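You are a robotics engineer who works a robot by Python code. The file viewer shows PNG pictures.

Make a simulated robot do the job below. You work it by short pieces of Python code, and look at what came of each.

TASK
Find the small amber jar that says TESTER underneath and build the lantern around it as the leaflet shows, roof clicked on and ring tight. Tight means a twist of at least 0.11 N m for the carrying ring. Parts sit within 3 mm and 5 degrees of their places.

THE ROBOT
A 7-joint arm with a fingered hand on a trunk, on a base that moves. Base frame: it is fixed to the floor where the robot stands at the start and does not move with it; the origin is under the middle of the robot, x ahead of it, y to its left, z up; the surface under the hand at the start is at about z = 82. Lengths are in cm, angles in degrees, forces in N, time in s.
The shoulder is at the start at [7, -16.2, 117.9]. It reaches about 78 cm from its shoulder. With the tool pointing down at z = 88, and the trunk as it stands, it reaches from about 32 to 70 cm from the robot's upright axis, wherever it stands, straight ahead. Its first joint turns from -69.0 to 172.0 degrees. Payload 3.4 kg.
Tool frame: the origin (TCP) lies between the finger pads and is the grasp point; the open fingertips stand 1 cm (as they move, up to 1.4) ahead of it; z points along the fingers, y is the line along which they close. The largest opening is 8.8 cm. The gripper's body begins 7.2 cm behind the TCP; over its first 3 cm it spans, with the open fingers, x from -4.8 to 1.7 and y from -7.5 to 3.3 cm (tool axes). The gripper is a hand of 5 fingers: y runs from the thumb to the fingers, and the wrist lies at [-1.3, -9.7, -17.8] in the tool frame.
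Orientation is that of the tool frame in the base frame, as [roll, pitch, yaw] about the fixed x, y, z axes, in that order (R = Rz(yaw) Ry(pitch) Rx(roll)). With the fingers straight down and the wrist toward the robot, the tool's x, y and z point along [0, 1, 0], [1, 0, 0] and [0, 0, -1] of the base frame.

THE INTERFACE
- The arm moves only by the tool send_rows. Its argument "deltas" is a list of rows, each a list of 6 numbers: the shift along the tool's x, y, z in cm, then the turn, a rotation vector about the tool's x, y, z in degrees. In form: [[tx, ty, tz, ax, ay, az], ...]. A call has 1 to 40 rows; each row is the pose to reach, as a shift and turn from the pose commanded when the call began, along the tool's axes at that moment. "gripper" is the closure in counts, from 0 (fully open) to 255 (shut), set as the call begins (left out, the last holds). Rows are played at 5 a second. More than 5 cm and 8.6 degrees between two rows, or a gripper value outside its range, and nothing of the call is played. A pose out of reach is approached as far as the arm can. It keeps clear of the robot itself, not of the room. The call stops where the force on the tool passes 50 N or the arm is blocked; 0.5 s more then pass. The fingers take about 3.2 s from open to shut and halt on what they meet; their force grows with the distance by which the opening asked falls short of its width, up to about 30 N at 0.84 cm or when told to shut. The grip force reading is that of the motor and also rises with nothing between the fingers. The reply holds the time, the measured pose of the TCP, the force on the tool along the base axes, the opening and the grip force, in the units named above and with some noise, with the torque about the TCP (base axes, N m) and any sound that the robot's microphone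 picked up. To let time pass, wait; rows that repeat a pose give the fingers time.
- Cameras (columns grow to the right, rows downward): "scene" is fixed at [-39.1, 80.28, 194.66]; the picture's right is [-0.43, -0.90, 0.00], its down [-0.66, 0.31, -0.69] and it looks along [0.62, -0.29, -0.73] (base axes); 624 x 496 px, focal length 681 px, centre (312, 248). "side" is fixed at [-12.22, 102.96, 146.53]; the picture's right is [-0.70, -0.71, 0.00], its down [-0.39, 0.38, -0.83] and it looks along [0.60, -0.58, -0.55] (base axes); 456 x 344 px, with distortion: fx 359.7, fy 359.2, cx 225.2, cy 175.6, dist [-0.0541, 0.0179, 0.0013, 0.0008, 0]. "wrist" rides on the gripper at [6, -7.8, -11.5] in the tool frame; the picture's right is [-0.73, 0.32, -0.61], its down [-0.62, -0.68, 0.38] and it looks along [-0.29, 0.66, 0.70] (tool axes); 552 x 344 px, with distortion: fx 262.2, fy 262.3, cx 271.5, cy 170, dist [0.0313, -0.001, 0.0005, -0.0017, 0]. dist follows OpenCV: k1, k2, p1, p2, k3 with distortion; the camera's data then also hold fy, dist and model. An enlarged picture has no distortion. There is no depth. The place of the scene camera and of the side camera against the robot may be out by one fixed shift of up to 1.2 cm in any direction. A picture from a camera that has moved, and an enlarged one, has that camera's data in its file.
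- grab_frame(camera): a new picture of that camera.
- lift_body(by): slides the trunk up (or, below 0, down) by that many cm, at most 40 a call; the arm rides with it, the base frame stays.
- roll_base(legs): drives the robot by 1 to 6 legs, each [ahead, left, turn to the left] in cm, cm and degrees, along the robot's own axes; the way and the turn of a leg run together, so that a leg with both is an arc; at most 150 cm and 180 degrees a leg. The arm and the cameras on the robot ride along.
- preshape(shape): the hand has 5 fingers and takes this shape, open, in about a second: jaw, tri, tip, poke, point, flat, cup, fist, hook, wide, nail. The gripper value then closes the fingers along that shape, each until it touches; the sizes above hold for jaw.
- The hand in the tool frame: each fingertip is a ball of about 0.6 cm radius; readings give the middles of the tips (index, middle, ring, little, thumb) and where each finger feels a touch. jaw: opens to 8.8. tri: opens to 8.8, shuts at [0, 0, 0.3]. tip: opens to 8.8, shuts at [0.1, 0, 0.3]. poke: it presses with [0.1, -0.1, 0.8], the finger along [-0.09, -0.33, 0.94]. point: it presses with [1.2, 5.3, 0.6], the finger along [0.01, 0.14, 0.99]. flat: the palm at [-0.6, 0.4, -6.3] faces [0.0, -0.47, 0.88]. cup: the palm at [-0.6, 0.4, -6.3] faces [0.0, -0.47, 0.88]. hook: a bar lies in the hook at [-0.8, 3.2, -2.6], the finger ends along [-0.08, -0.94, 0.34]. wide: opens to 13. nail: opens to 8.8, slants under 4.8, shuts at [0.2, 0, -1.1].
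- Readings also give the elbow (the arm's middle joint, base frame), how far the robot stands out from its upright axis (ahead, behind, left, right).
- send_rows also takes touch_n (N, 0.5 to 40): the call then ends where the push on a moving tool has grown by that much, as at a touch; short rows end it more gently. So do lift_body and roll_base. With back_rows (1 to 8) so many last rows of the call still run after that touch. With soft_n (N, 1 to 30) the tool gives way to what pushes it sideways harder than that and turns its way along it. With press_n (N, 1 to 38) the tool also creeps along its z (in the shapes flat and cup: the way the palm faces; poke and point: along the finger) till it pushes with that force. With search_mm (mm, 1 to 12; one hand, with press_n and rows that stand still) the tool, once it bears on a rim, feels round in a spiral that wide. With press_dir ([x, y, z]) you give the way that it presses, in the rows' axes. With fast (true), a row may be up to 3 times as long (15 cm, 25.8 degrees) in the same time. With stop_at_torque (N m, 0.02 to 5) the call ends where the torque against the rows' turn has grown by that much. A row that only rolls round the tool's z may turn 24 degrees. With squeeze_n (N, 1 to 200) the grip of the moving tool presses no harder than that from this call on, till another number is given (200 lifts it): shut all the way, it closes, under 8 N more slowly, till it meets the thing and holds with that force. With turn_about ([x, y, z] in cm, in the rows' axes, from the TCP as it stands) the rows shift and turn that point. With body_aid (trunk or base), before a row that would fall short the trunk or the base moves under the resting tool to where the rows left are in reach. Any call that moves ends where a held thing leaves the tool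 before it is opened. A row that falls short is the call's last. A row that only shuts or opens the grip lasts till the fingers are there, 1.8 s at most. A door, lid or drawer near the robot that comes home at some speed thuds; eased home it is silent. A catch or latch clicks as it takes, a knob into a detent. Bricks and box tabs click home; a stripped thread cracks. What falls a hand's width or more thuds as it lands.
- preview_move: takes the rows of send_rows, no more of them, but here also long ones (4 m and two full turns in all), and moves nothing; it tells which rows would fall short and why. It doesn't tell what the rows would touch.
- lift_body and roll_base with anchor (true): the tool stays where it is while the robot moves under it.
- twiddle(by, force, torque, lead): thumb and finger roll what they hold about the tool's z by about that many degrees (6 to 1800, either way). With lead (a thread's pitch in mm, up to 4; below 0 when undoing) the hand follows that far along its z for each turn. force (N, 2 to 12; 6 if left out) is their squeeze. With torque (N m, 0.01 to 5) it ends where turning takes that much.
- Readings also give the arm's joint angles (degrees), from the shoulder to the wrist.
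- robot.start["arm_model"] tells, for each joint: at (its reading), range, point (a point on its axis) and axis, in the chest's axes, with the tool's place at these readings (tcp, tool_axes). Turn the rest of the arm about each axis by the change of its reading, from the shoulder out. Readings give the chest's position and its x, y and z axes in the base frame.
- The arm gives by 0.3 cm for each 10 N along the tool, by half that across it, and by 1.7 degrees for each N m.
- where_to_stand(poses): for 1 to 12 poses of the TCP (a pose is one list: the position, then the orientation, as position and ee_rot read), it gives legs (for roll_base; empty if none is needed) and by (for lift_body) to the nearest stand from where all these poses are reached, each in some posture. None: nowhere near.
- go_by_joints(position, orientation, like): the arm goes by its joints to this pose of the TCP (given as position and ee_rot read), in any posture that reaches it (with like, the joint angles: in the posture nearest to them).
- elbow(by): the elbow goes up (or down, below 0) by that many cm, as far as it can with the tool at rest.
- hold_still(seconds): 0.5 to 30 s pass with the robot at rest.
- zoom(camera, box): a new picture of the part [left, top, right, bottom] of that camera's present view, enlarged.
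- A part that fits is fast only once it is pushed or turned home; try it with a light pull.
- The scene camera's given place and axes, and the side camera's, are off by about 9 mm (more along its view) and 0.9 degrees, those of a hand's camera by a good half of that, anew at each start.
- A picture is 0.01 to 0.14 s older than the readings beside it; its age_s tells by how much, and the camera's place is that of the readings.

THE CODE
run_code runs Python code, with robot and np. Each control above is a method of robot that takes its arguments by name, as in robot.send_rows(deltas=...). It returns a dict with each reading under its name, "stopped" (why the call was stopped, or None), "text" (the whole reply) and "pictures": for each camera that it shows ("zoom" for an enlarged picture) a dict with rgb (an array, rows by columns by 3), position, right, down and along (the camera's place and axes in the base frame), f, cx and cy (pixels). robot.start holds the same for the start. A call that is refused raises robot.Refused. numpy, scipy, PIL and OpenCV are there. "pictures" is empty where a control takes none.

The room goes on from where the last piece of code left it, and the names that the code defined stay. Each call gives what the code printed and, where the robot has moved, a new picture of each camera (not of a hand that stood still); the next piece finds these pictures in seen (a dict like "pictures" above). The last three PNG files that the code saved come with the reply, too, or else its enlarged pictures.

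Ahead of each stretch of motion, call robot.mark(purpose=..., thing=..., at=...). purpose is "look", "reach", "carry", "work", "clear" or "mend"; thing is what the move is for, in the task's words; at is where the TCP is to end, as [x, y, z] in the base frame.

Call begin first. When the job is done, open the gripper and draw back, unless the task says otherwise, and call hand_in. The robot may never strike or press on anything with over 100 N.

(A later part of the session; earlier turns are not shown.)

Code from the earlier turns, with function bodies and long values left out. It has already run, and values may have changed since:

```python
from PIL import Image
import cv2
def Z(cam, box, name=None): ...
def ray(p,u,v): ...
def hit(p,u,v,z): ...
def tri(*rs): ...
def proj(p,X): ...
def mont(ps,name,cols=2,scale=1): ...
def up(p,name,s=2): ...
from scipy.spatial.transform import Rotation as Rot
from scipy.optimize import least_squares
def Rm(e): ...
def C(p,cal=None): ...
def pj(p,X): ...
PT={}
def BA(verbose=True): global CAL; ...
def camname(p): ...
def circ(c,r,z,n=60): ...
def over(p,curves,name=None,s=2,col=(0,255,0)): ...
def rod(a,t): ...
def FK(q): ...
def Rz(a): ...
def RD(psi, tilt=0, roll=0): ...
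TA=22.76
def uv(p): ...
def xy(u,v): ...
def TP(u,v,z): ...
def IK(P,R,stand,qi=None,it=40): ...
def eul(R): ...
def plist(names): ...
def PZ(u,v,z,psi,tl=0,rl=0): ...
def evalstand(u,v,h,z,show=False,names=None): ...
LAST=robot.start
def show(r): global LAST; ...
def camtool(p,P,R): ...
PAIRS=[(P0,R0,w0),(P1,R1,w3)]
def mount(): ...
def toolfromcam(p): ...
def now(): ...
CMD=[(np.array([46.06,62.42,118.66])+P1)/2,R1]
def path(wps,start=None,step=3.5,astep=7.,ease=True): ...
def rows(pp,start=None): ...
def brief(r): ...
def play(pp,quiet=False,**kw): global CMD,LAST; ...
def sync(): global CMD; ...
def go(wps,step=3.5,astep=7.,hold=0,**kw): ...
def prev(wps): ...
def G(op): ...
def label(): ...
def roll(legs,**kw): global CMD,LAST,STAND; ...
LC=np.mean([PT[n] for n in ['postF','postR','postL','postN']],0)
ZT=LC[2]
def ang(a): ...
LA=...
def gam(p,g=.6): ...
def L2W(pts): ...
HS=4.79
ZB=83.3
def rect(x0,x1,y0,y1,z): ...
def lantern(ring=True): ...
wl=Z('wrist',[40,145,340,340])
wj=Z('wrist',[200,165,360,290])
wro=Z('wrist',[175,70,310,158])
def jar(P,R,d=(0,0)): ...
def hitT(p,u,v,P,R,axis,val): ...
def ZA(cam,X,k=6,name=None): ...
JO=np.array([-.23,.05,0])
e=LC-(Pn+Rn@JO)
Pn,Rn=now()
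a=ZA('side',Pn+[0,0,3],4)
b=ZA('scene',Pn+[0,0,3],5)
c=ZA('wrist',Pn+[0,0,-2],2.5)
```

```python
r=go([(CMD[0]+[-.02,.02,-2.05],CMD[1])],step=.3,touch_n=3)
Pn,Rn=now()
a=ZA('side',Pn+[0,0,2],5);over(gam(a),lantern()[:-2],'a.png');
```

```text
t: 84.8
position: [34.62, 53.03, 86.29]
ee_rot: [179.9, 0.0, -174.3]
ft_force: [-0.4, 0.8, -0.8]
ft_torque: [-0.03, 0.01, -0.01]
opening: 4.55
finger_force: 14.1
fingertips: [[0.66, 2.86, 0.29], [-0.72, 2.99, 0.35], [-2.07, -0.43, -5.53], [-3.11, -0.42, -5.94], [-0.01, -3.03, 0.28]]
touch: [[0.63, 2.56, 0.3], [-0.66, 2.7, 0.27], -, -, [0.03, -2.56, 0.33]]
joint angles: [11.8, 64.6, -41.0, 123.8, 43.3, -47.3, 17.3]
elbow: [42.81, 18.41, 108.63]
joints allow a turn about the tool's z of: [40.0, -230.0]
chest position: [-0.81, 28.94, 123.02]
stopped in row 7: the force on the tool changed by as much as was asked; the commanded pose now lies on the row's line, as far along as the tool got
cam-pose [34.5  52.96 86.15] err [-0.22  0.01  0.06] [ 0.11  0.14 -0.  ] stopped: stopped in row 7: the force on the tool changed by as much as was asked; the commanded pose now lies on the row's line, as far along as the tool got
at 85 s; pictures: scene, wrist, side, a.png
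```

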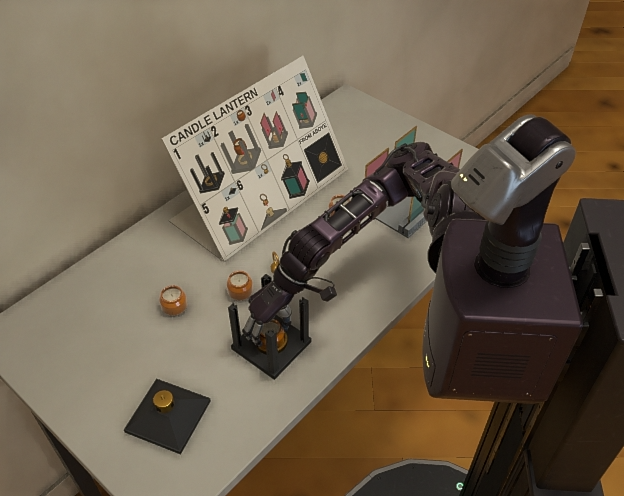

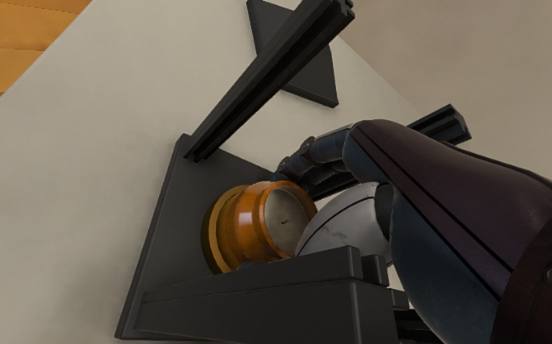

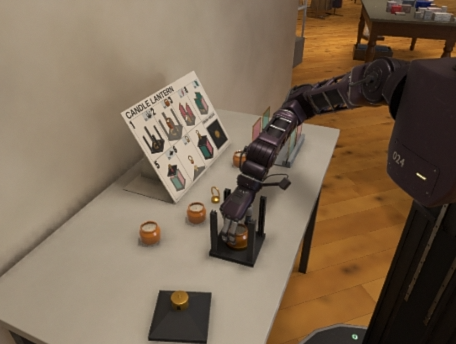

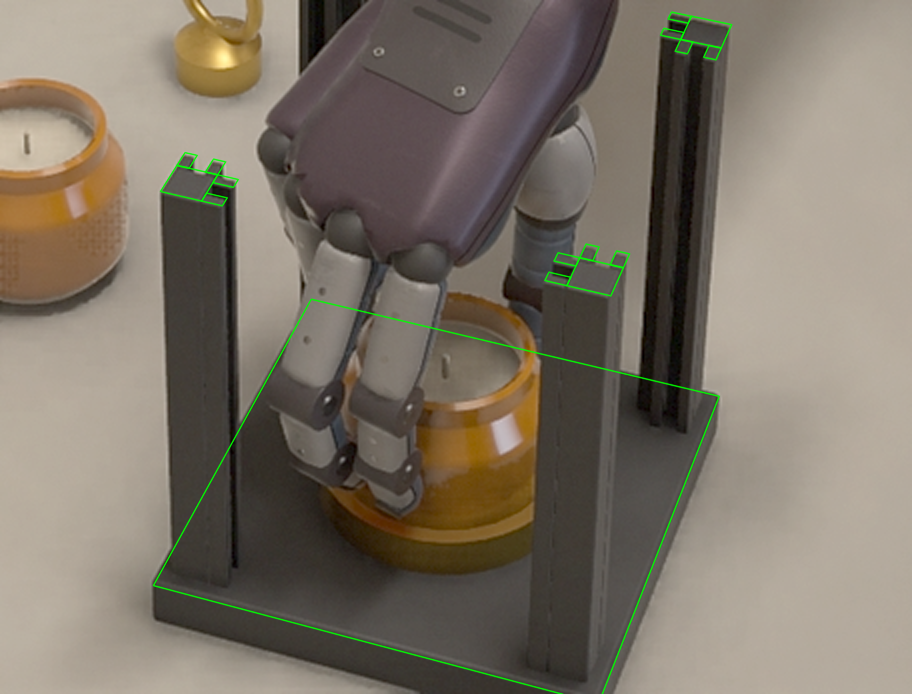

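```python
robot.mark(purpose='clear',thing='TESTER jar',at=[*map(float,CMD[0][:2]),99.])
play([tuple(CMD)],gripper=G(5.8),quiet=True)
r=go([(CMD[0]+[0,0,3],CMD[1]),(CMD[0]+[0,0,13],Rz(6)@CMD[1])],step=2.5,quiet=True)
a=ZA('side',[*LC[:2],89],4.5);over(gam(a),lantern()+[[[*LC[:2],87.5]]],'a.png')
c=ZA('wrist',[*LC[:2],87],2.2);over(gam(c),lantern()+[[[*LC[:2],87.5]]],'b.png')
for n in ['pAL','pAR','gAL','gAR','gBL','gBR','pBL','pBR']: print(n,uv(PT[n]),PT[n][2])
brief(r)
```

```text
cam-pose [34.51 52.97 86.12] err [ 0.01  0.01 -0.03] [ 0.04  0.02 -0.  ] stopped: None
cam-pose [34.56 52.94 99.4 ] err [ 0.06 -0.01  0.25] [ 0.05 -0.11 -0.2 ] stopped: None
pAL [64.39 -8.57] 94.35634817872574
pAR [ 64.38 -16.66] 94.36629501607491
gAL [ 64.36 -19.55] 94.36571865315959
gAR [ 64.33 -27.62] 94.36684095364257
gBL [51.39 -8.54] 94.36686011833508
gBR [ 51.34 -16.63] 94.3633314209638
pBL [ 51.37 -19.54] 94.3618110221508
pBR [ 51.3  -27.63] 94.3672031337691
t: 87.8
position: [34.51, 52.94, 99.28]
ee_rot: [180.0, -0.1, -168.2]
ft_force: [0.1, 0.3, 0.2]
ft_torque: [0.01, -0.02, -0.02]
opening: 5.93
finger_force: 0.0
fingertips: [[0.61, 3.49, 0.25], [-0.71, 3.63, 0.3], [-2.07, -0.69, -4.71], [-3.01, -0.72, -5.08], [0.01, -3.7, 0.35]]
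joint angles: [27.0, 73.6, -34.0, 135.2, 67.3, -59.9, 13.5]
elbow: [45.47, 18.75, 114.9]
joints allow a turn about the tool's z of: [30.0, -200.0]
chest position: [-0.81, 28.94, 123.02]
at 88 s; pictures: scene, wrist, side, a.png, b.png
```

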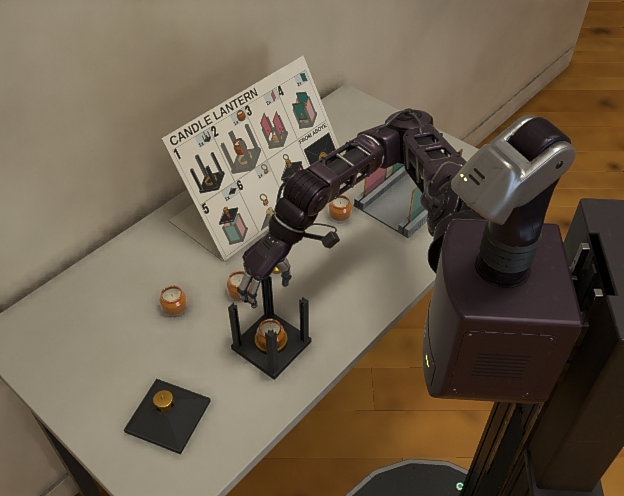

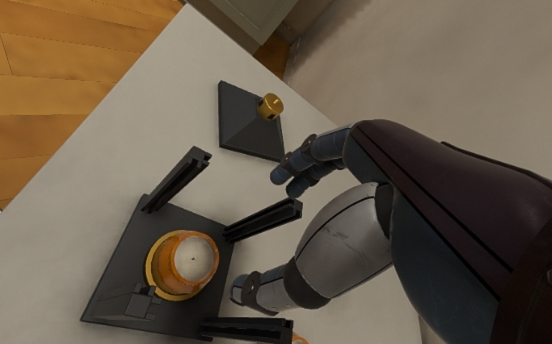

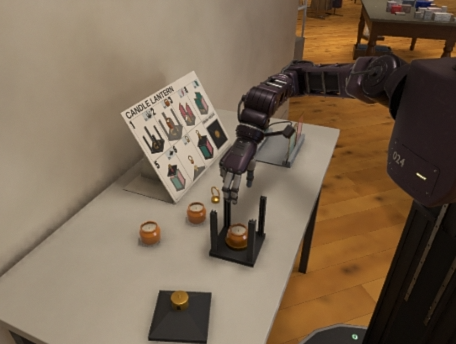

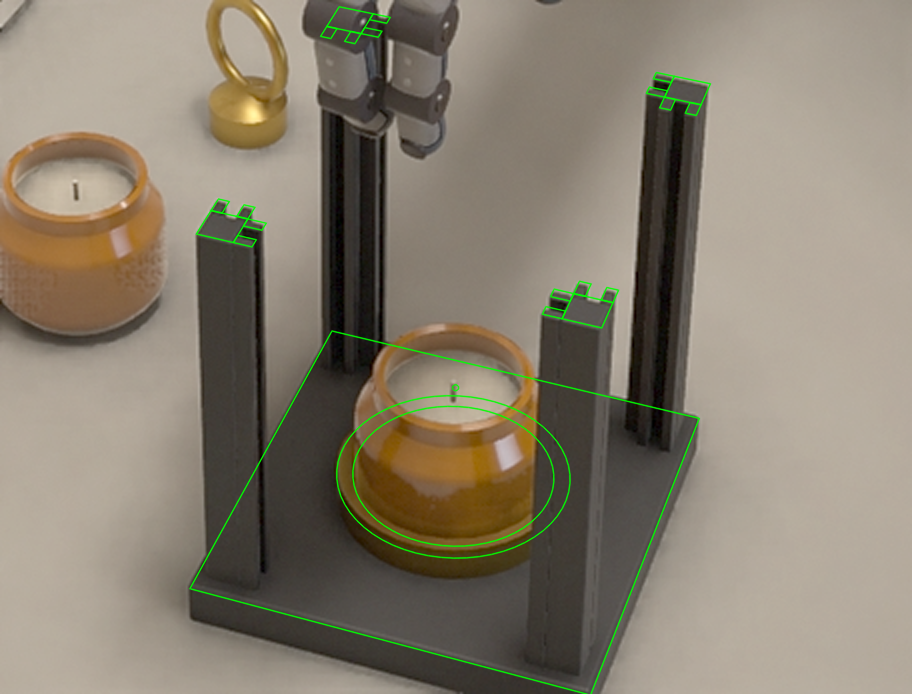

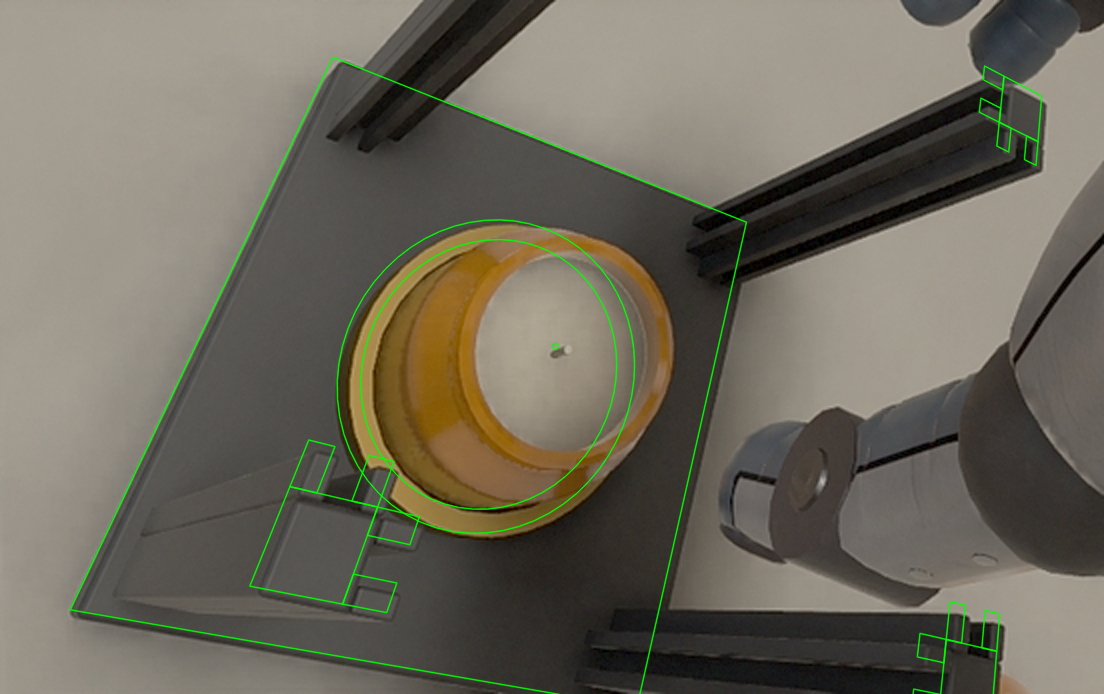

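```python
def pane(n): 
    a,b=PT[n+'L'],PT[n+'R']; return (a+b)/2, ang(a-b)-90
pc,pa=pane('pA'); print(pc,pa)
robot.mark(purpose='reach',thing='first pink pane',at=[*map(float,pc[:2]),93.1])
r=roll([[0,0,-26]])
w=[PZ(59,0,100,25),(np.array([*pc[:2],97.]),RD(TA))]
prev(w+[(np.array([*pc[:2],93.]),RD(TA))])
r=go(w,gripper=G(2.6))
PW,PH=8.4,12.0
def paneW(c,a,w=PW,h=PH,t=.3):
    return [np.array([[y,-w/2,0],[y,w/2,0],[y,w/2,-h],[y,-w/2,-h],[y,-w/2,0]])@Rz(a).T+c for y in (-t/2,t/2)]
c=ZA('wrist',pc+[0,0,-3],1.8);over(c,paneW(pc,pa),'a.png')
Pn,Rn=now(); tips=[[Pn+Rn@t] for t in np.array(r['fingertips'])[[0,1,4]]]
a=ZA('side',pc+[0,0,-2],6);over(a,paneW(pc,pa)+tips,'b.png');
```

```text
[64.25 13.28 94.36] 22.71309331141036
t: 89.6
position: [41.43, 35.32, 99.23]
ee_rot: [179.8, -0.1, 166.1]
ft_force: [-0.5, 0.4, 0.4]
ft_torque: [0.01, -0.02, -0.02]
opening: 5.93
finger_force: 0.1
fingertips: [[0.61, 3.49, 0.25], [-0.71, 3.63, 0.3], [-2.07, -0.69, -4.71], [-3.01, -0.72, -5.08], [0.01, -3.7, 0.35]]
joint angles: [26.9, 73.5, -34.1, 135.1, 67.2, -59.8, 13.4]
elbow: [36.06, -0.47, 114.89]
chest position: [-0.72, 28.88, 123.06]
[-1.02, 28.93, 35.1]
every row is in reach
fingertips at the last pose, as now bent (base frame): [[67.2, 15.3, 92.8], [67.8, 14.0, 92.8], [64.5, 11.1, 97.8], [64.8, 10.2, 98.3], [60.8, 11.9, 92.8]]
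t: 92.1
position: [64.16, 13.19, 97.09]
ee_rot: [-179.9, -0.3, 112.6]
ft_force: [0.4, 1.0, 0.5]
ft_torque: [0.01, -0.02, 0.05]
opening: 2.44
finger_force: 0.0
fingertips: [[0.69, 1.97, 0.4], [-0.65, 1.87, 0.42], [-2.18, -0.58, -4.57], [-3.01, -0.72, -5.08], [0.03, -2.01, 0.32]]
joint angles: [17.7, 90.9, -34.9, 91.7, 77.1, -37.3, 21.8]
elbow: [33.73, -4.14, 122.65]
joints allow a turn about the tool's z of: [50.0, -60.0]
chest position: [-0.75, 28.79, 123.16]
cam-pose [64.27 13.15 97.1 ] err [ 0.01 -0.12  0.1 ] [ 0.38  0.27 -0.21] stopped: None
at 92 s; pictures: scene, wrist, side, a.png, b.png
```

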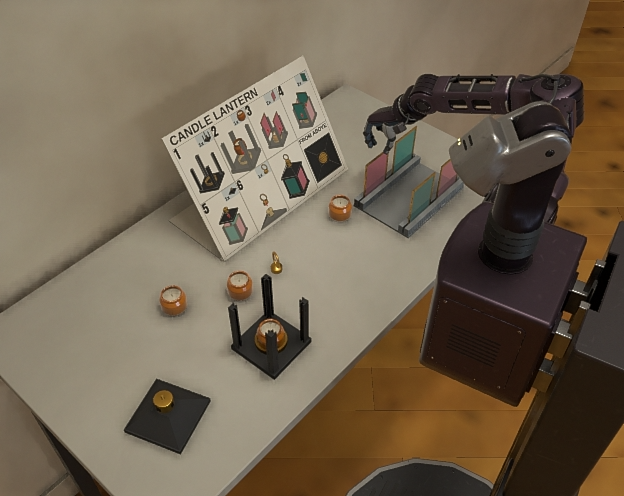

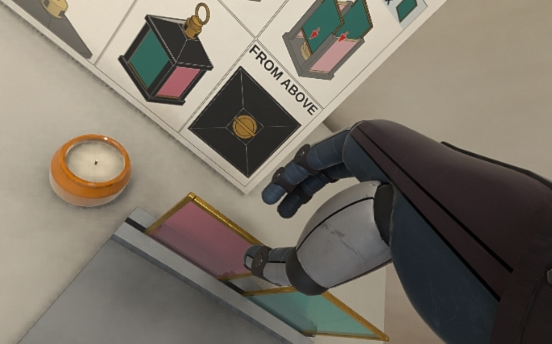

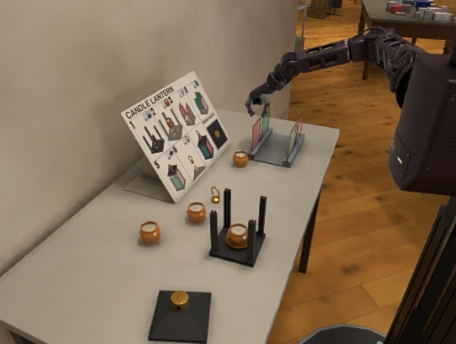

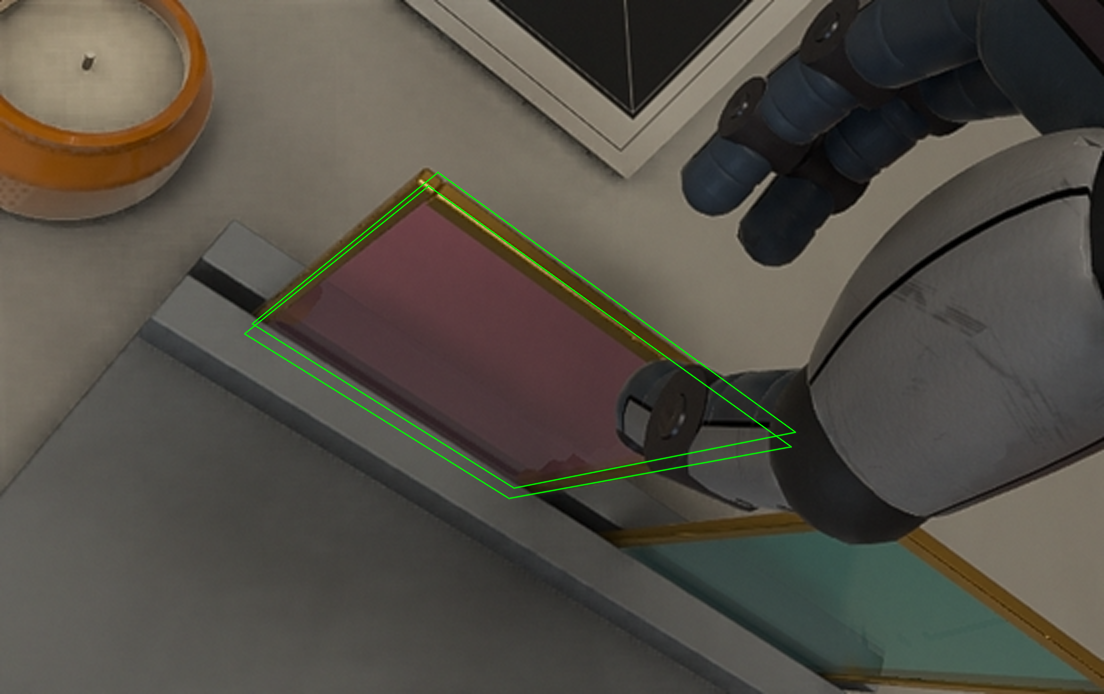

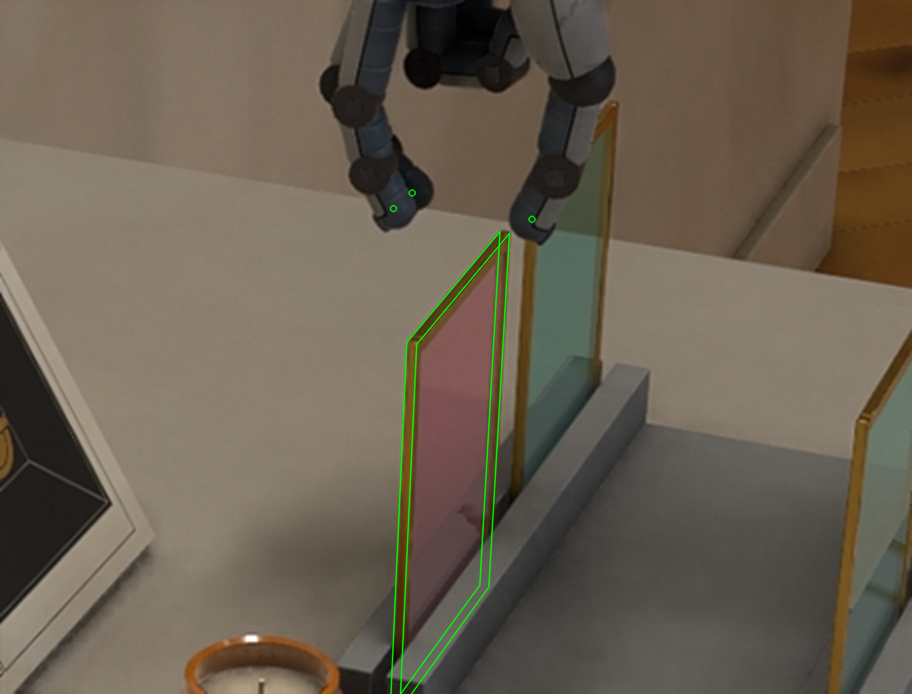

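```python
def est():
    Pn,Rn=now(); return (Pn+np.array(LAST['position']))/2,Rot.from_matrix([Rn,Rm(LAST['ee_rot'])]).mean().as_matrix()
def sync():
    global CMD
    CMD=list(est())
sync()
GP=[np.array([*(pc[:2]+xy(0,.08)),93.1]),RD(pa)]
r=go([tuple(GP)],step=2,quiet=True)
r=play([tuple(CMD)],gripper=255,squeeze_n=15)
c=ZA('wrist',pc+[0,0,-3],1.8);over(c,paneW(pc,pa),'a.png')
a=ZA('side',pc+[0,0,-2],6);over(a,paneW(pc,pa),'b.png');
```

```text
cam-pose [64.41 13.51 93.1 ] err [ 0.19  0.15 -0.  ] [ 0.01 -0.28 -0.07] stopped: None
t: 95.6
position: [64.46, 13.43, 93.18]
ee_rot: [179.7, 0.1, 112.6]
ft_force: [0.3, -0.6, 0.0]
mean force: [0.14, -0.03, 0.19]
ft_torque: [0.01, -0.02, -0.04]
opening: 0.02
finger_force: 14.8
fingertips: [[0.9, 0.36, 0.3], [-0.46, 0.4, 0.34], [-2.16, -0.66, -5.01], [-2.98, -0.66, -5.48], [0.09, -0.85, 0.23]]
touch: [[0.81, -0.03, 0.29], [-0.51, -0.07, 0.3], -, -, [0.08, -0.49, 0.23]]
joint angles: [16.0, 86.3, -36.4, 89.1, 71.3, -34.1, 23.6]
elbow: [34.19, -3.46, 120.11]
joints allow a turn about the tool's z of: [60.0, 0.0]
chest position: [-0.77, 28.78, 123.17]
cam-pose [64.41 13.49 93.1 ] err [0.18 0.14 0.  ] [ 0.02 -0.3  -0.11] stopped: None
at 96 s; pictures: scene, wrist, side, a.png, b.png
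```

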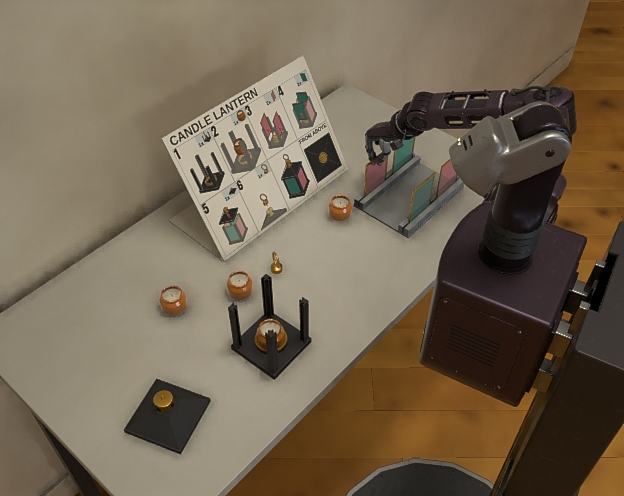

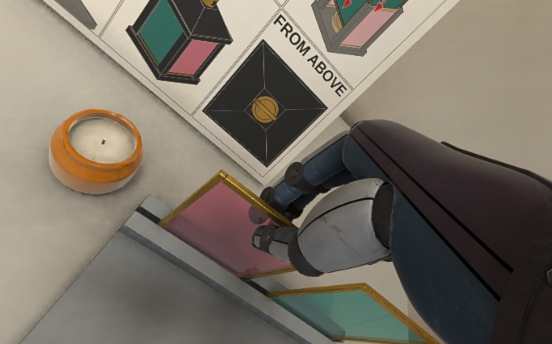

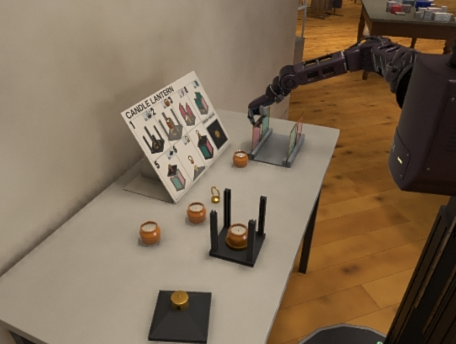

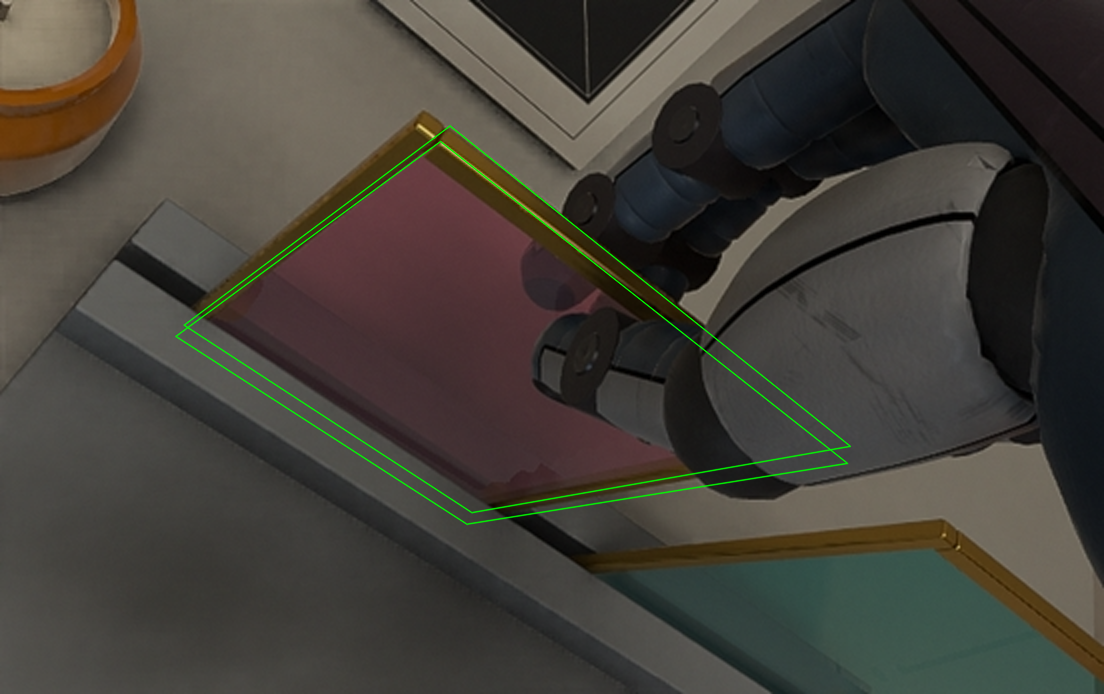

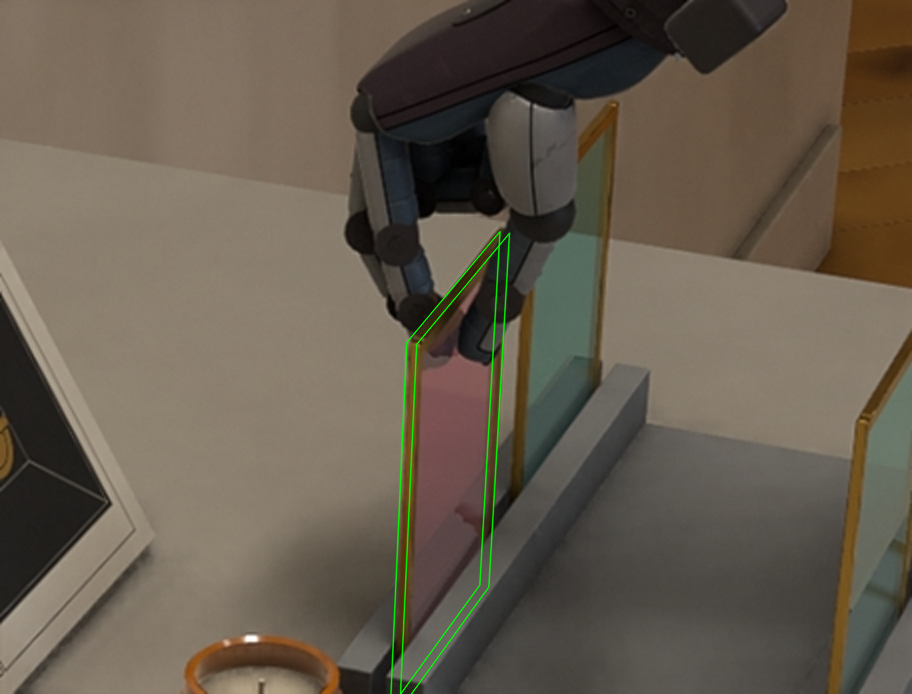

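```python
WALL={'R':((0,-HS),90),'L':((0,HS),90),'F':((-HS,0),0),'B':((HS,0),0)}
def wall(n):
    (a,b),d=WALL[n]; return L2W([a,b,ZT])[0],RD(LA+d)
wc_,Rw=wall('R')
tgt=wc_-Rw@[0,-.25,10.75]+[0,0,1.2]
w=[(CMD[0]+[0,0,4],CMD[1]),(CMD[0]+[0,0,9]+[*xy(0,1),0],CMD[1]),PZ(61,8,108,42),(tgt+[0,0,1.3]+[*xy(1,-3),0],Rz(-8)@Rw),(tgt,Rw)]
prev(w+[(tgt-[0,0,13.3],Rw)])
robot.mark(purpose='carry',thing='first pink pane into the right-hand grooves',at=[*map(float,tgt-[0,0,13.3])])
r=go(w,step=3,astep=6.5)
def views(wc_):
    global va,vb,vc
    vc=ZA('wrist',wc_+[0,0,1],3.2); va=ZA('side',wc_+[0,0,2],6); vb=ZA('scene',wc_+[0,0,2],6)
    over(gam(vc),lantern(False)[1:],'a.png');over(gam(va),lantern(False)[1:],'b.png');over(gam(vb),lantern(False)[1:],'c.png')
views(wc_)
```

```text
every row is in reach
fingertips at the last pose, as now bent (base frame): [[35.7, 48.8, 93.4], [37.0, 49.4, 93.4], [38.8, 49.3, 98.7], [39.6, 49.6, 99.2], [36.9, 48.1, 93.5]]
t: 100.3
position: [36.59, 49.09, 107.08]
ee_rot: [-179.7, 0.1, -153.9]
ft_force: [0.6, -0.4, -0.8]
ft_torque: [0.04, -0.03, 0.01]
opening: 0.02
finger_force: 15.2
fingertips: [[0.82, 0.44, 0.44], [-0.69, 0.25, 0.35], [-2.12, -0.38, -5.42], [-3.07, -0.54, -5.92], [0.38, -0.76, 0.16]]
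touch: [[0.79, 0.04, 0.28], [-0.68, 0.01, 0.33], -, -, [0.35, -0.29, 0.18]]
joint angles: [75.8, 46.9, -67.7, 116.8, 95.1, -69.2, -14.1]
elbow: [44.36, 15.76, 118.6]
joints allow a turn about the tool's z of: [190.0, -80.0]
chest position: [-0.81, 28.98, 123.08]
cam-pose [ 36.55  48.98 107.04] err [-0.16  0.09 -0.37] [-0.24 -0.19  0.28] stopped: None
at 100 s; pictures: scene, wrist, side, a.png, b.png, c.png
```

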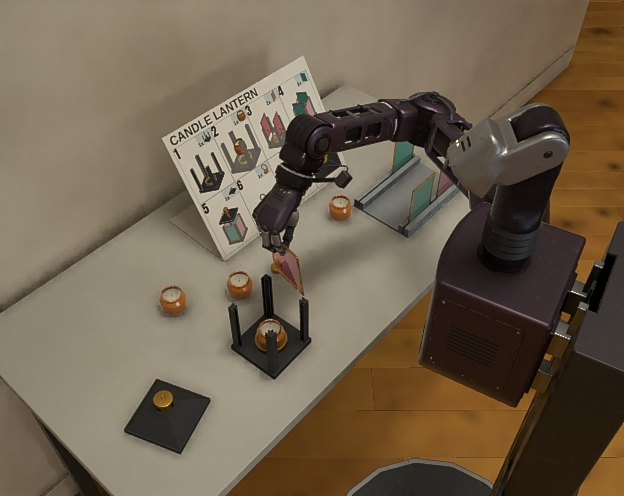

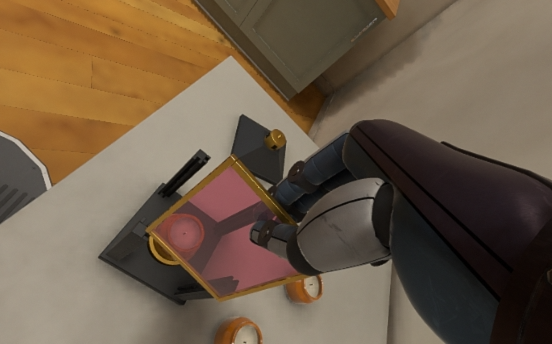

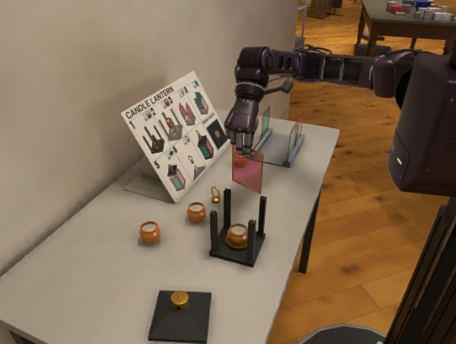

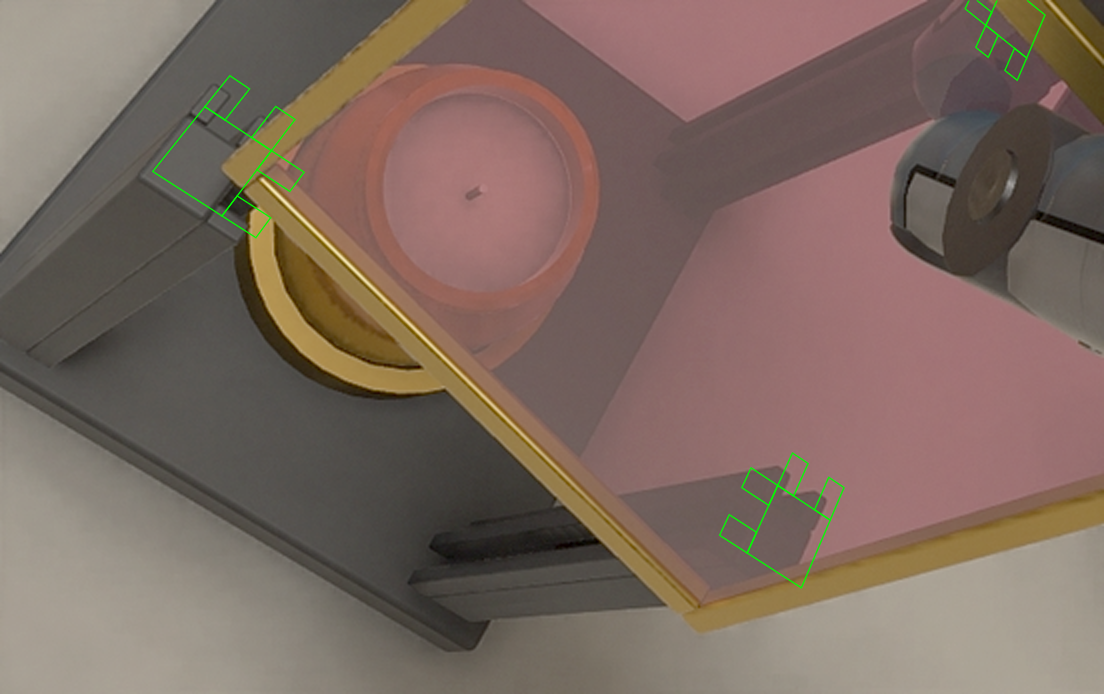

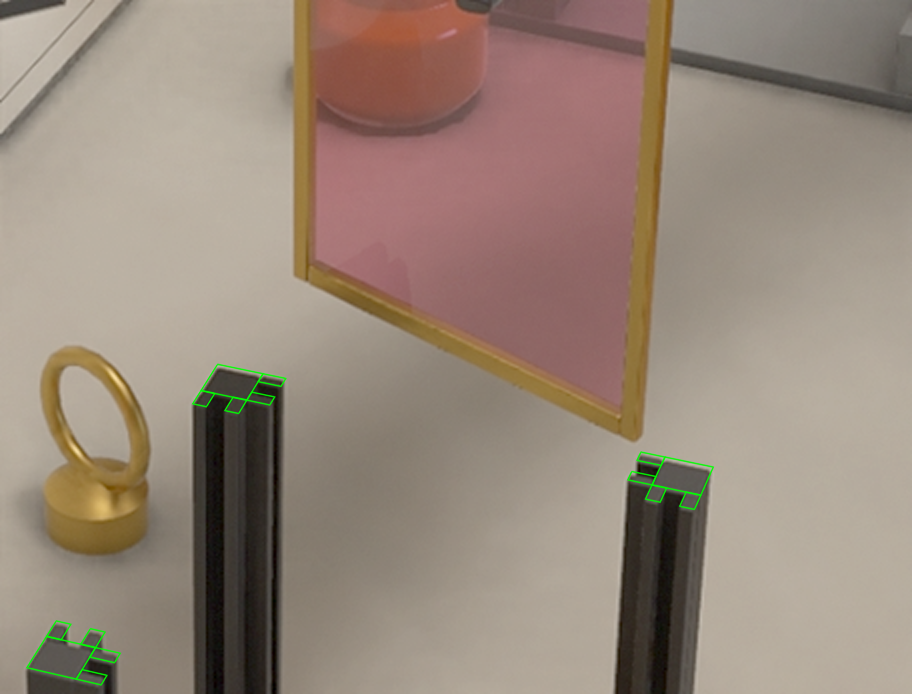

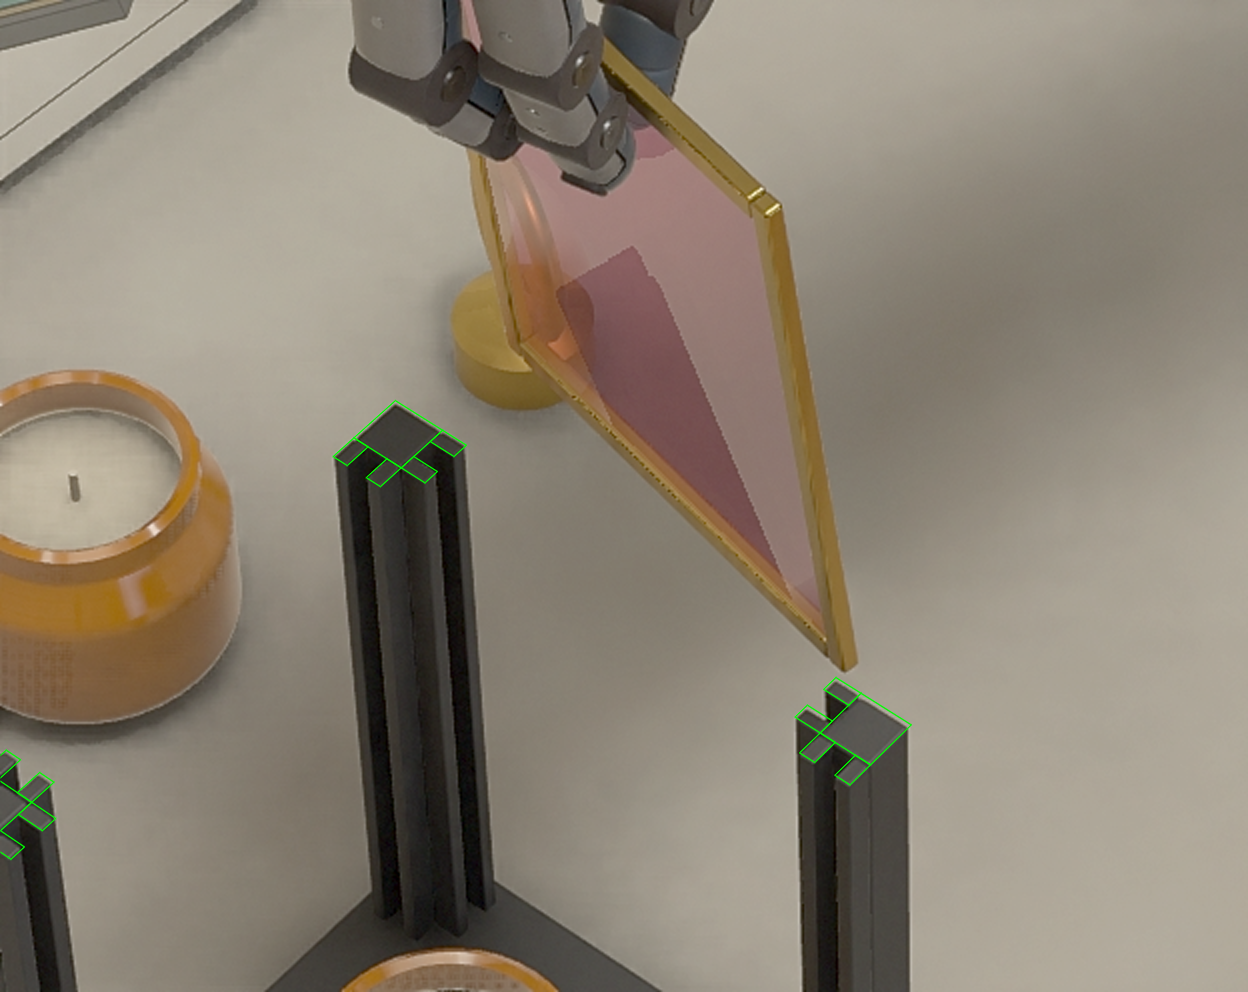

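```python
from scipy.ndimage import map_coordinates, gaussian_filter
from scipy.spatial import ConvexHull
def boxpts(x0,x1,y0,y1,z0,z1): return np.array([[x,y,z] for x in (x0,x1) for y in (y0,y1) for z in (z0,z1)],float)
def pjn(p,X):
    d=X-p['position']; z=d@p['along']
    return np.stack([d@p['right']/z*p['f']+p['cx'], d@p['down']/z*p.get('fy',p['f'])+p['cy']],-1)
def silh(q,bodies,Tf,sp=5):
    hs=[]
    for B in bodies:
        U=pjn(q,Tf(B)); h=ConvexHull(U); hs.append((B,U,h))
    Xs=[];Ns=[];H,W=q['rgb'].shape[:2]
    for k,(B,U,h) in enumerate(hs):
        for (i,j),eq in zip(h.simplices,h.equations):
            L=np.linalg.norm(U[i]-U[j]); n=min(int(L/sp),400)
            if n<1: 
                if len(B)<=8: continue
                n=1
            t=(np.arange(n)+.5)/n; X=B[i]+(B[j]-B[i])*t[:,None]; u=pjn(q,Tf(X))
            ok=(u[:,0]>4)&(u[:,0]<W-5)&(u[:,1]>4)&(u[:,1]<H-5)
            for m,(_,_,h2) in enumerate(hs):
                if m!=k:
                    for dd in (.5,3): ok&=((u+eq[:2]*dd)@h2.equations[:,:2].T+h2.equations[:,2]).max(1)>0
            Xs.append(X[ok]);Ns.append(np.tile(eq[:2],(ok.sum(),1)))
    return np.concatenate(Xs),np.concatenate(Ns)
def feat(p,kind):
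    im=gaussian_filter(p['rgb'].astype(float),(.6,.6,0)); R,G_,B=im[...,0],im[...,1],im[...,2]
    if kind=='gold': return (.84*G_-B)/50
    if kind=='dark': return -R/70
def search(F,u,N,rng,kind):
    s=np.arange(-rng-3,rng+3.01,.5); pts=u[:,None]+N[:,None]*s[None,:,None]
    v=map_coordinates(F,[pts[...,1],pts[...,0]],order=1,mode='nearest')
    g=v[:,4:-8]-v[:,8:-4]; ins=v[:,:-12]; out=v[:,12:]; ss=s[6:-6]
    good=(ins>.35)&(out<.3) if kind=='gold' else (ins>-.85)&(out<ins-.4)
    sc=np.where(good,g,0)*np.exp(-.5*(ss/rng)**2); k=sc.argmax(1); i=np.arange(len(u))
    k=np.clip(k,2,len(ss)-3); idx=k[:,None]+np.arange(-2,3); wgt=np.maximum(g[i[:,None],idx],1e-6)**4
    return (ss[idx]*wgt).sum(1)/wgt.sum(1), sc[i,k]>.15
def fitpose(qs,bodies,P,R,kind,rngs=(25,12,6,3,3),dof=range(6),wts=None,vis=None,extra=None):
    Fs=[feat(q,kind) for q in qs];dof=list(dof); ex=np.zeros(extra[0] if extra else 0)
    defo=(lambda X,e: extra[1](X,e)) if extra else (lambda X,e:X)
    for rng in rngs:
        data=[]
        for q,F in zip(qs,Fs):
            Tf=lambda B:defo(B,ex)@R.T+P
            X,N=silh(q,bodies,Tf)
            if len(X)==0: continue
            u=pjn(q,Tf(X)); d,ok=search(F,u,N,rng,kind); data.append((q,X[ok],N[ok],(u+N*d[:,None])[ok]))
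        def un(x):
            y=np.zeros(6);y[dof]=x[:len(dof)]; return P+y[:3],Rot.from_rotvec(np.radians(y[3:])).as_matrix()@R,x[len(dof):]
        def f(x):
            P2,R2,e=un(x)
            return np.concatenate([((pjn(q,defo(X,e)@R2.T+P2)-t)*N).sum(1) for q,X,N,t in data]+[x*.05])
        s=least_squares(f,np.concatenate([np.zeros(len(dof)),ex]),loss='cauchy' if rng<10 else 'soft_l1',f_scale=max(.7,rng/5))
        P,R,ex=un(s.x)
    info=[(len(X),round(float(np.median(np.abs(((pjn(q,defo(X,ex)@R.T+P)-t)*N).sum(1)))),2)) for q,X,N,t in data if len(X)]
    return (P,R,info,ex) if extra else (P,R,info)
def lbodies():
    bs=[boxpts(-5.65,5.65,-5.65,5.65,-13.4,-12.2)];a=HS
    for sx in (1,-1):
        for sy in (1,-1):
            for rc in [(a-.5,a+.5,a-.5,a+.5),(a-1,a-.5,a-.5,a-.2),(a-1,a-.5,a+.2,a+.5),(a-.5,a-.2,a-1,a-.5),(a+.2,a+.5,a-1,a-.5)]:
                bs.append(boxpts(sx*rc[0],sx*rc[1],sy*rc[2],sy*rc[3],-12.2,0))
    return bs
fx=[C(ZA('side',[*LC[:2],89],4.2)),C(ZA('scene',[*LC[:2],88],4.3))]
def ldef(X,e):
    Y=X.copy(); post=(np.abs(X[:,:2]).max(1)<5.5)
    Y[:,:2]+=np.sign(X[:,:2])*e[0]*post[:,None]+X[:,:2]/5.65*e[1]*(~post)[:,None]; Y[:,2]*=1+e[2]/12.2; return Y
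P,R,info,ex=fitpose(fx,lbodies(),LC.copy(),Rz(LA),'dark',(5,3,3),extra=(3,ldef)); print(P,eul(R),info,ex)
P,R,info=fitpose(fx,lbodies(),LC.copy(),Rz(LA),'dark',(5,3,3),dof=(0,1,2,5)); print(P,eul(R),info)
wq=[C(ZA('wrist',L2W([a,b,z])[0],4)) for a,b,z in ((-HS,-HS,90),(HS,-HS,90),(-HS,HS,90))]
P2,R2,info,ex=fitpose(wq,lbodies(),LC.copy(),Rz(LA),'dark',(18,10,5,3),extra=(3,ldef)); print(P2,eul(R2),info,ex)
# pane by hand-picked corners
for a,b in (((299,276),(516,345)),((636,438),(848,666))):
    print(tri(ray(C(va),a[0]/2,a[1]/2),ray(C(vb),b[0]/2,b[1]/2)))
```

```text
[34.76 53.   95.38] [-0.1  -0.01 25.72] [(286, 0.3), (355, 0.37)] [-0.    0.04 -0.13]
[34.77 52.98 95.44] [ 0.    0.   25.76] [(285, 0.43), (358, 0.67)]
[34.75 53.05 94.87] [ 0.08  0.01 25.45] [(97, 0.05), (64, 0.15), (139, 0.15)] [0.1  0.15 0.16]
(array([40.9 , 48.83, 97.12]), [0.19, 0.19])
(array([33.9 , 46.26, 95.4 ]), [0.1, 0.1])
at 100 s; pictures: 225_zoom.png, 227_zoom.png, 229_zoom.png
```

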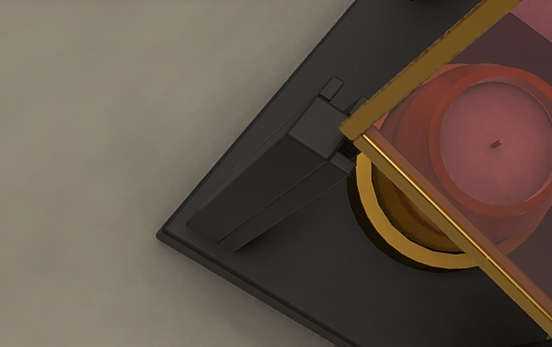

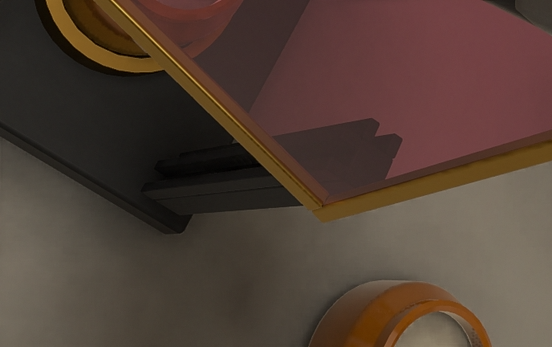

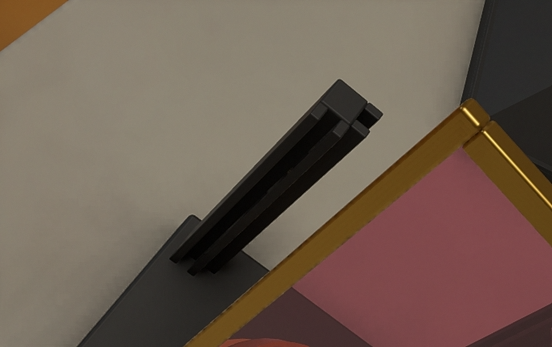

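```python
HS=4.8
def lbodies():
    bs=[boxpts(-5.7,5.7,-5.7,5.7,-13.3,-12.1)];a=HS
    for sx in (1,-1):
        for sy in (1,-1):
            for rc in [(a-.5,a+.5,a-.5,a+.5),(a-1,a-.5,a-.5,a-.2),(a-1,a-.5,a+.2,a+.5),(a-.5,a-.2,a-1,a-.5),(a+.2,a+.5,a-1,a-.5)]:
                bs.append(boxpts(sx*rc[0],sx*rc[1],sy*rc[2],sy*rc[3],-12.1,0))
    return bs
LB=lbodies()
def relantern(update=True,rngs=(8,4,3)):
    global LC,LA,ZT,ZB
    fx=[C(ZA('side',[*LC[:2],89],4.2)),C(ZA('scene',[*LC[:2],88],4.3))]
    P,R,info=fitpose(fx,LB,LC.copy(),Rz(LA),'dark',rngs,dof=(0,1,2,5)); print('lantern',P,eul(R)[2],info,'shift',P-LC,eul(R)[2]-LA)
    if update: LC=P;LA=eul(R)[2];ZT=P[2];ZB=ZT-12.1
relantern()
def xf(q,P,R,P2,R2):
    # move camera so that an object seen at (P,R) lands at (P2,R2)
    D=R2@R.T; o=dict(q); o['position']=D@(q['position']-P)+P2
    for k in ('right','down','along'): o[k]=D@q[k]
    return o
def over2(q,curves,name,s=2,g=.6):
    q=up(gam(q,g),None,s); im=q['rgb'].copy()
    for cv in curves: cv2.polylines(im,[(pjn(q,np.array(cv,float))*16).astype(np.int32)],False,(0,255,0),1,cv2.LINE_AA,4)
    if name: Image.fromarray(im).save(name)
    return im
def regwrist(rngs=(20,10,5,3,3)):
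    wq=[C(ZA('wrist',L2W([a,b,90])[0],4)) for a in (-HS,HS) for b in (-HS,HS)]
    P2,R2,info=fitpose(wq,LB,LC.copy(),Rz(LA),'dark',rngs); print('wrist sees lantern off by',P2-LC,eul(R2)-[0,0,LA],info)
    return lambda p: xf(C(p),P2,R2,LC,Rz(LA))
CW=regwrist()
PW,PH,PTk=8.5,12.,.3
def pbody(): return [boxpts(-PW/2,PW/2,-PTk/2,PTk/2,-PH,0)]   # origin: middle of the lower edge; axes as the tool's
def pcurves(P,R): return [np.array([[-PW/2,y,0],[PW/2,y,0],[PW/2,y,-PH],[-PW/2,y,-PH],[-PW/2,y,0]])@R.T+P for y in (-PTk/2,PTk/2)]
Pn,Rn=now()
man=[(CW(vc),(PW/2,0,0),(224/2,165/2)),(CW(vc),(-PW/2,0,0),(700/2,630/2)),(C(va),(-PW/2,0,0),(296/2,275/2)),(C(va),(PW/2,0,0),(639/2,438/2)),(C(vb),(PW/2,0,0),(851/2,667/2)),(C(vb),(PW/2,0,-PH),(773/2,208/2)),(CW(Z('wrist',[0,0,552,344])),(PW/2,0,-PH),(232,155))]
def f(x):
    R=Rot.from_rotvec(x[3:]).as_matrix()@Rn
    return np.concatenate([pjn(q,R@np.array(X)+x[:3])-u for q,X,u in man])
s=least_squares(f,np.concatenate([Pn+Rn@[0,0,10.7],[0,0,0]])); PP=s.x[:3];PR=Rot.from_rotvec(s.x[3:]).as_matrix()@Rn; print(s.fun)
def paneviews(P,R):
    c=P+R@[0,0,-5]
    return [CW(ZA('wrist',P+R@[0,0,-6.5],2)),C(ZA('side',c,4.6)),C(ZA('scene',c,6)),CW(ZA('wrist',P+R@[3,0,-2],6)),CW(ZA('wrist',P+R@[-3,0,-2],6)),CW(ZA('wrist',P+R@[3,0,-11],6))]
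qs=paneviews(PP,PR)
def pdef(X,e): return X*(1+e/np.array([PW,PTk,PH]))
PP,PR,info,ex=fitpose(qs,pbody(),PP,PR,'gold',(12,6,3,3),extra=(3,pdef)); print(info,ex)
wc_,Rw=wall('R')
def rel(P,R,P0,R0): return R0.T@(P-P0),np.degrees(Rot.from_matrix(R0.T@R).as_rotvec())
print('pane in wall frame',rel(PP,PR,wc_,Rw),'in tool',rel(PP,PR,Pn,Rn))
for q,n in zip(qs,'abc'): over2(q,pcurves(PP,PR)+lantern(False)[1:],n+'.png')
```

```text
lantern [34.81 52.96 95.35] 25.745438479397635 [(286, 0.45), (358, 0.41)] shift [ 0.08 -0.02 -0.11] -0.11187644056613877
wrist sees lantern off by [-0.06 -0.17 -0.05] [ 0.14 -0.03 -0.33] [(97, 0.06), (147, 0.18), (71, 0.37), (58, 0.67)]
[ 7.07  1.17  3.72  4.74  2.48  8.04 14.08 -5.52 -1.1   1.53  0.17  1.88 -2.67  0.53]
[(137, 0.11), (39, 1.68), (120, 0.54), (69, 0.09), (146, 0.11), (124, 0.06)] [ 0.07 -0.2   0.28]
pane in wall frame (array([ 0.41, -0.89, -1.1 ]), array([ 7.31, -0.09, 10.74])) in tool (array([ 0.27, -1.28, 10.59]), array([ 7.02,  0.03, 11.13]))
at 100 s; pictures: a.png, b.png, c.png
```

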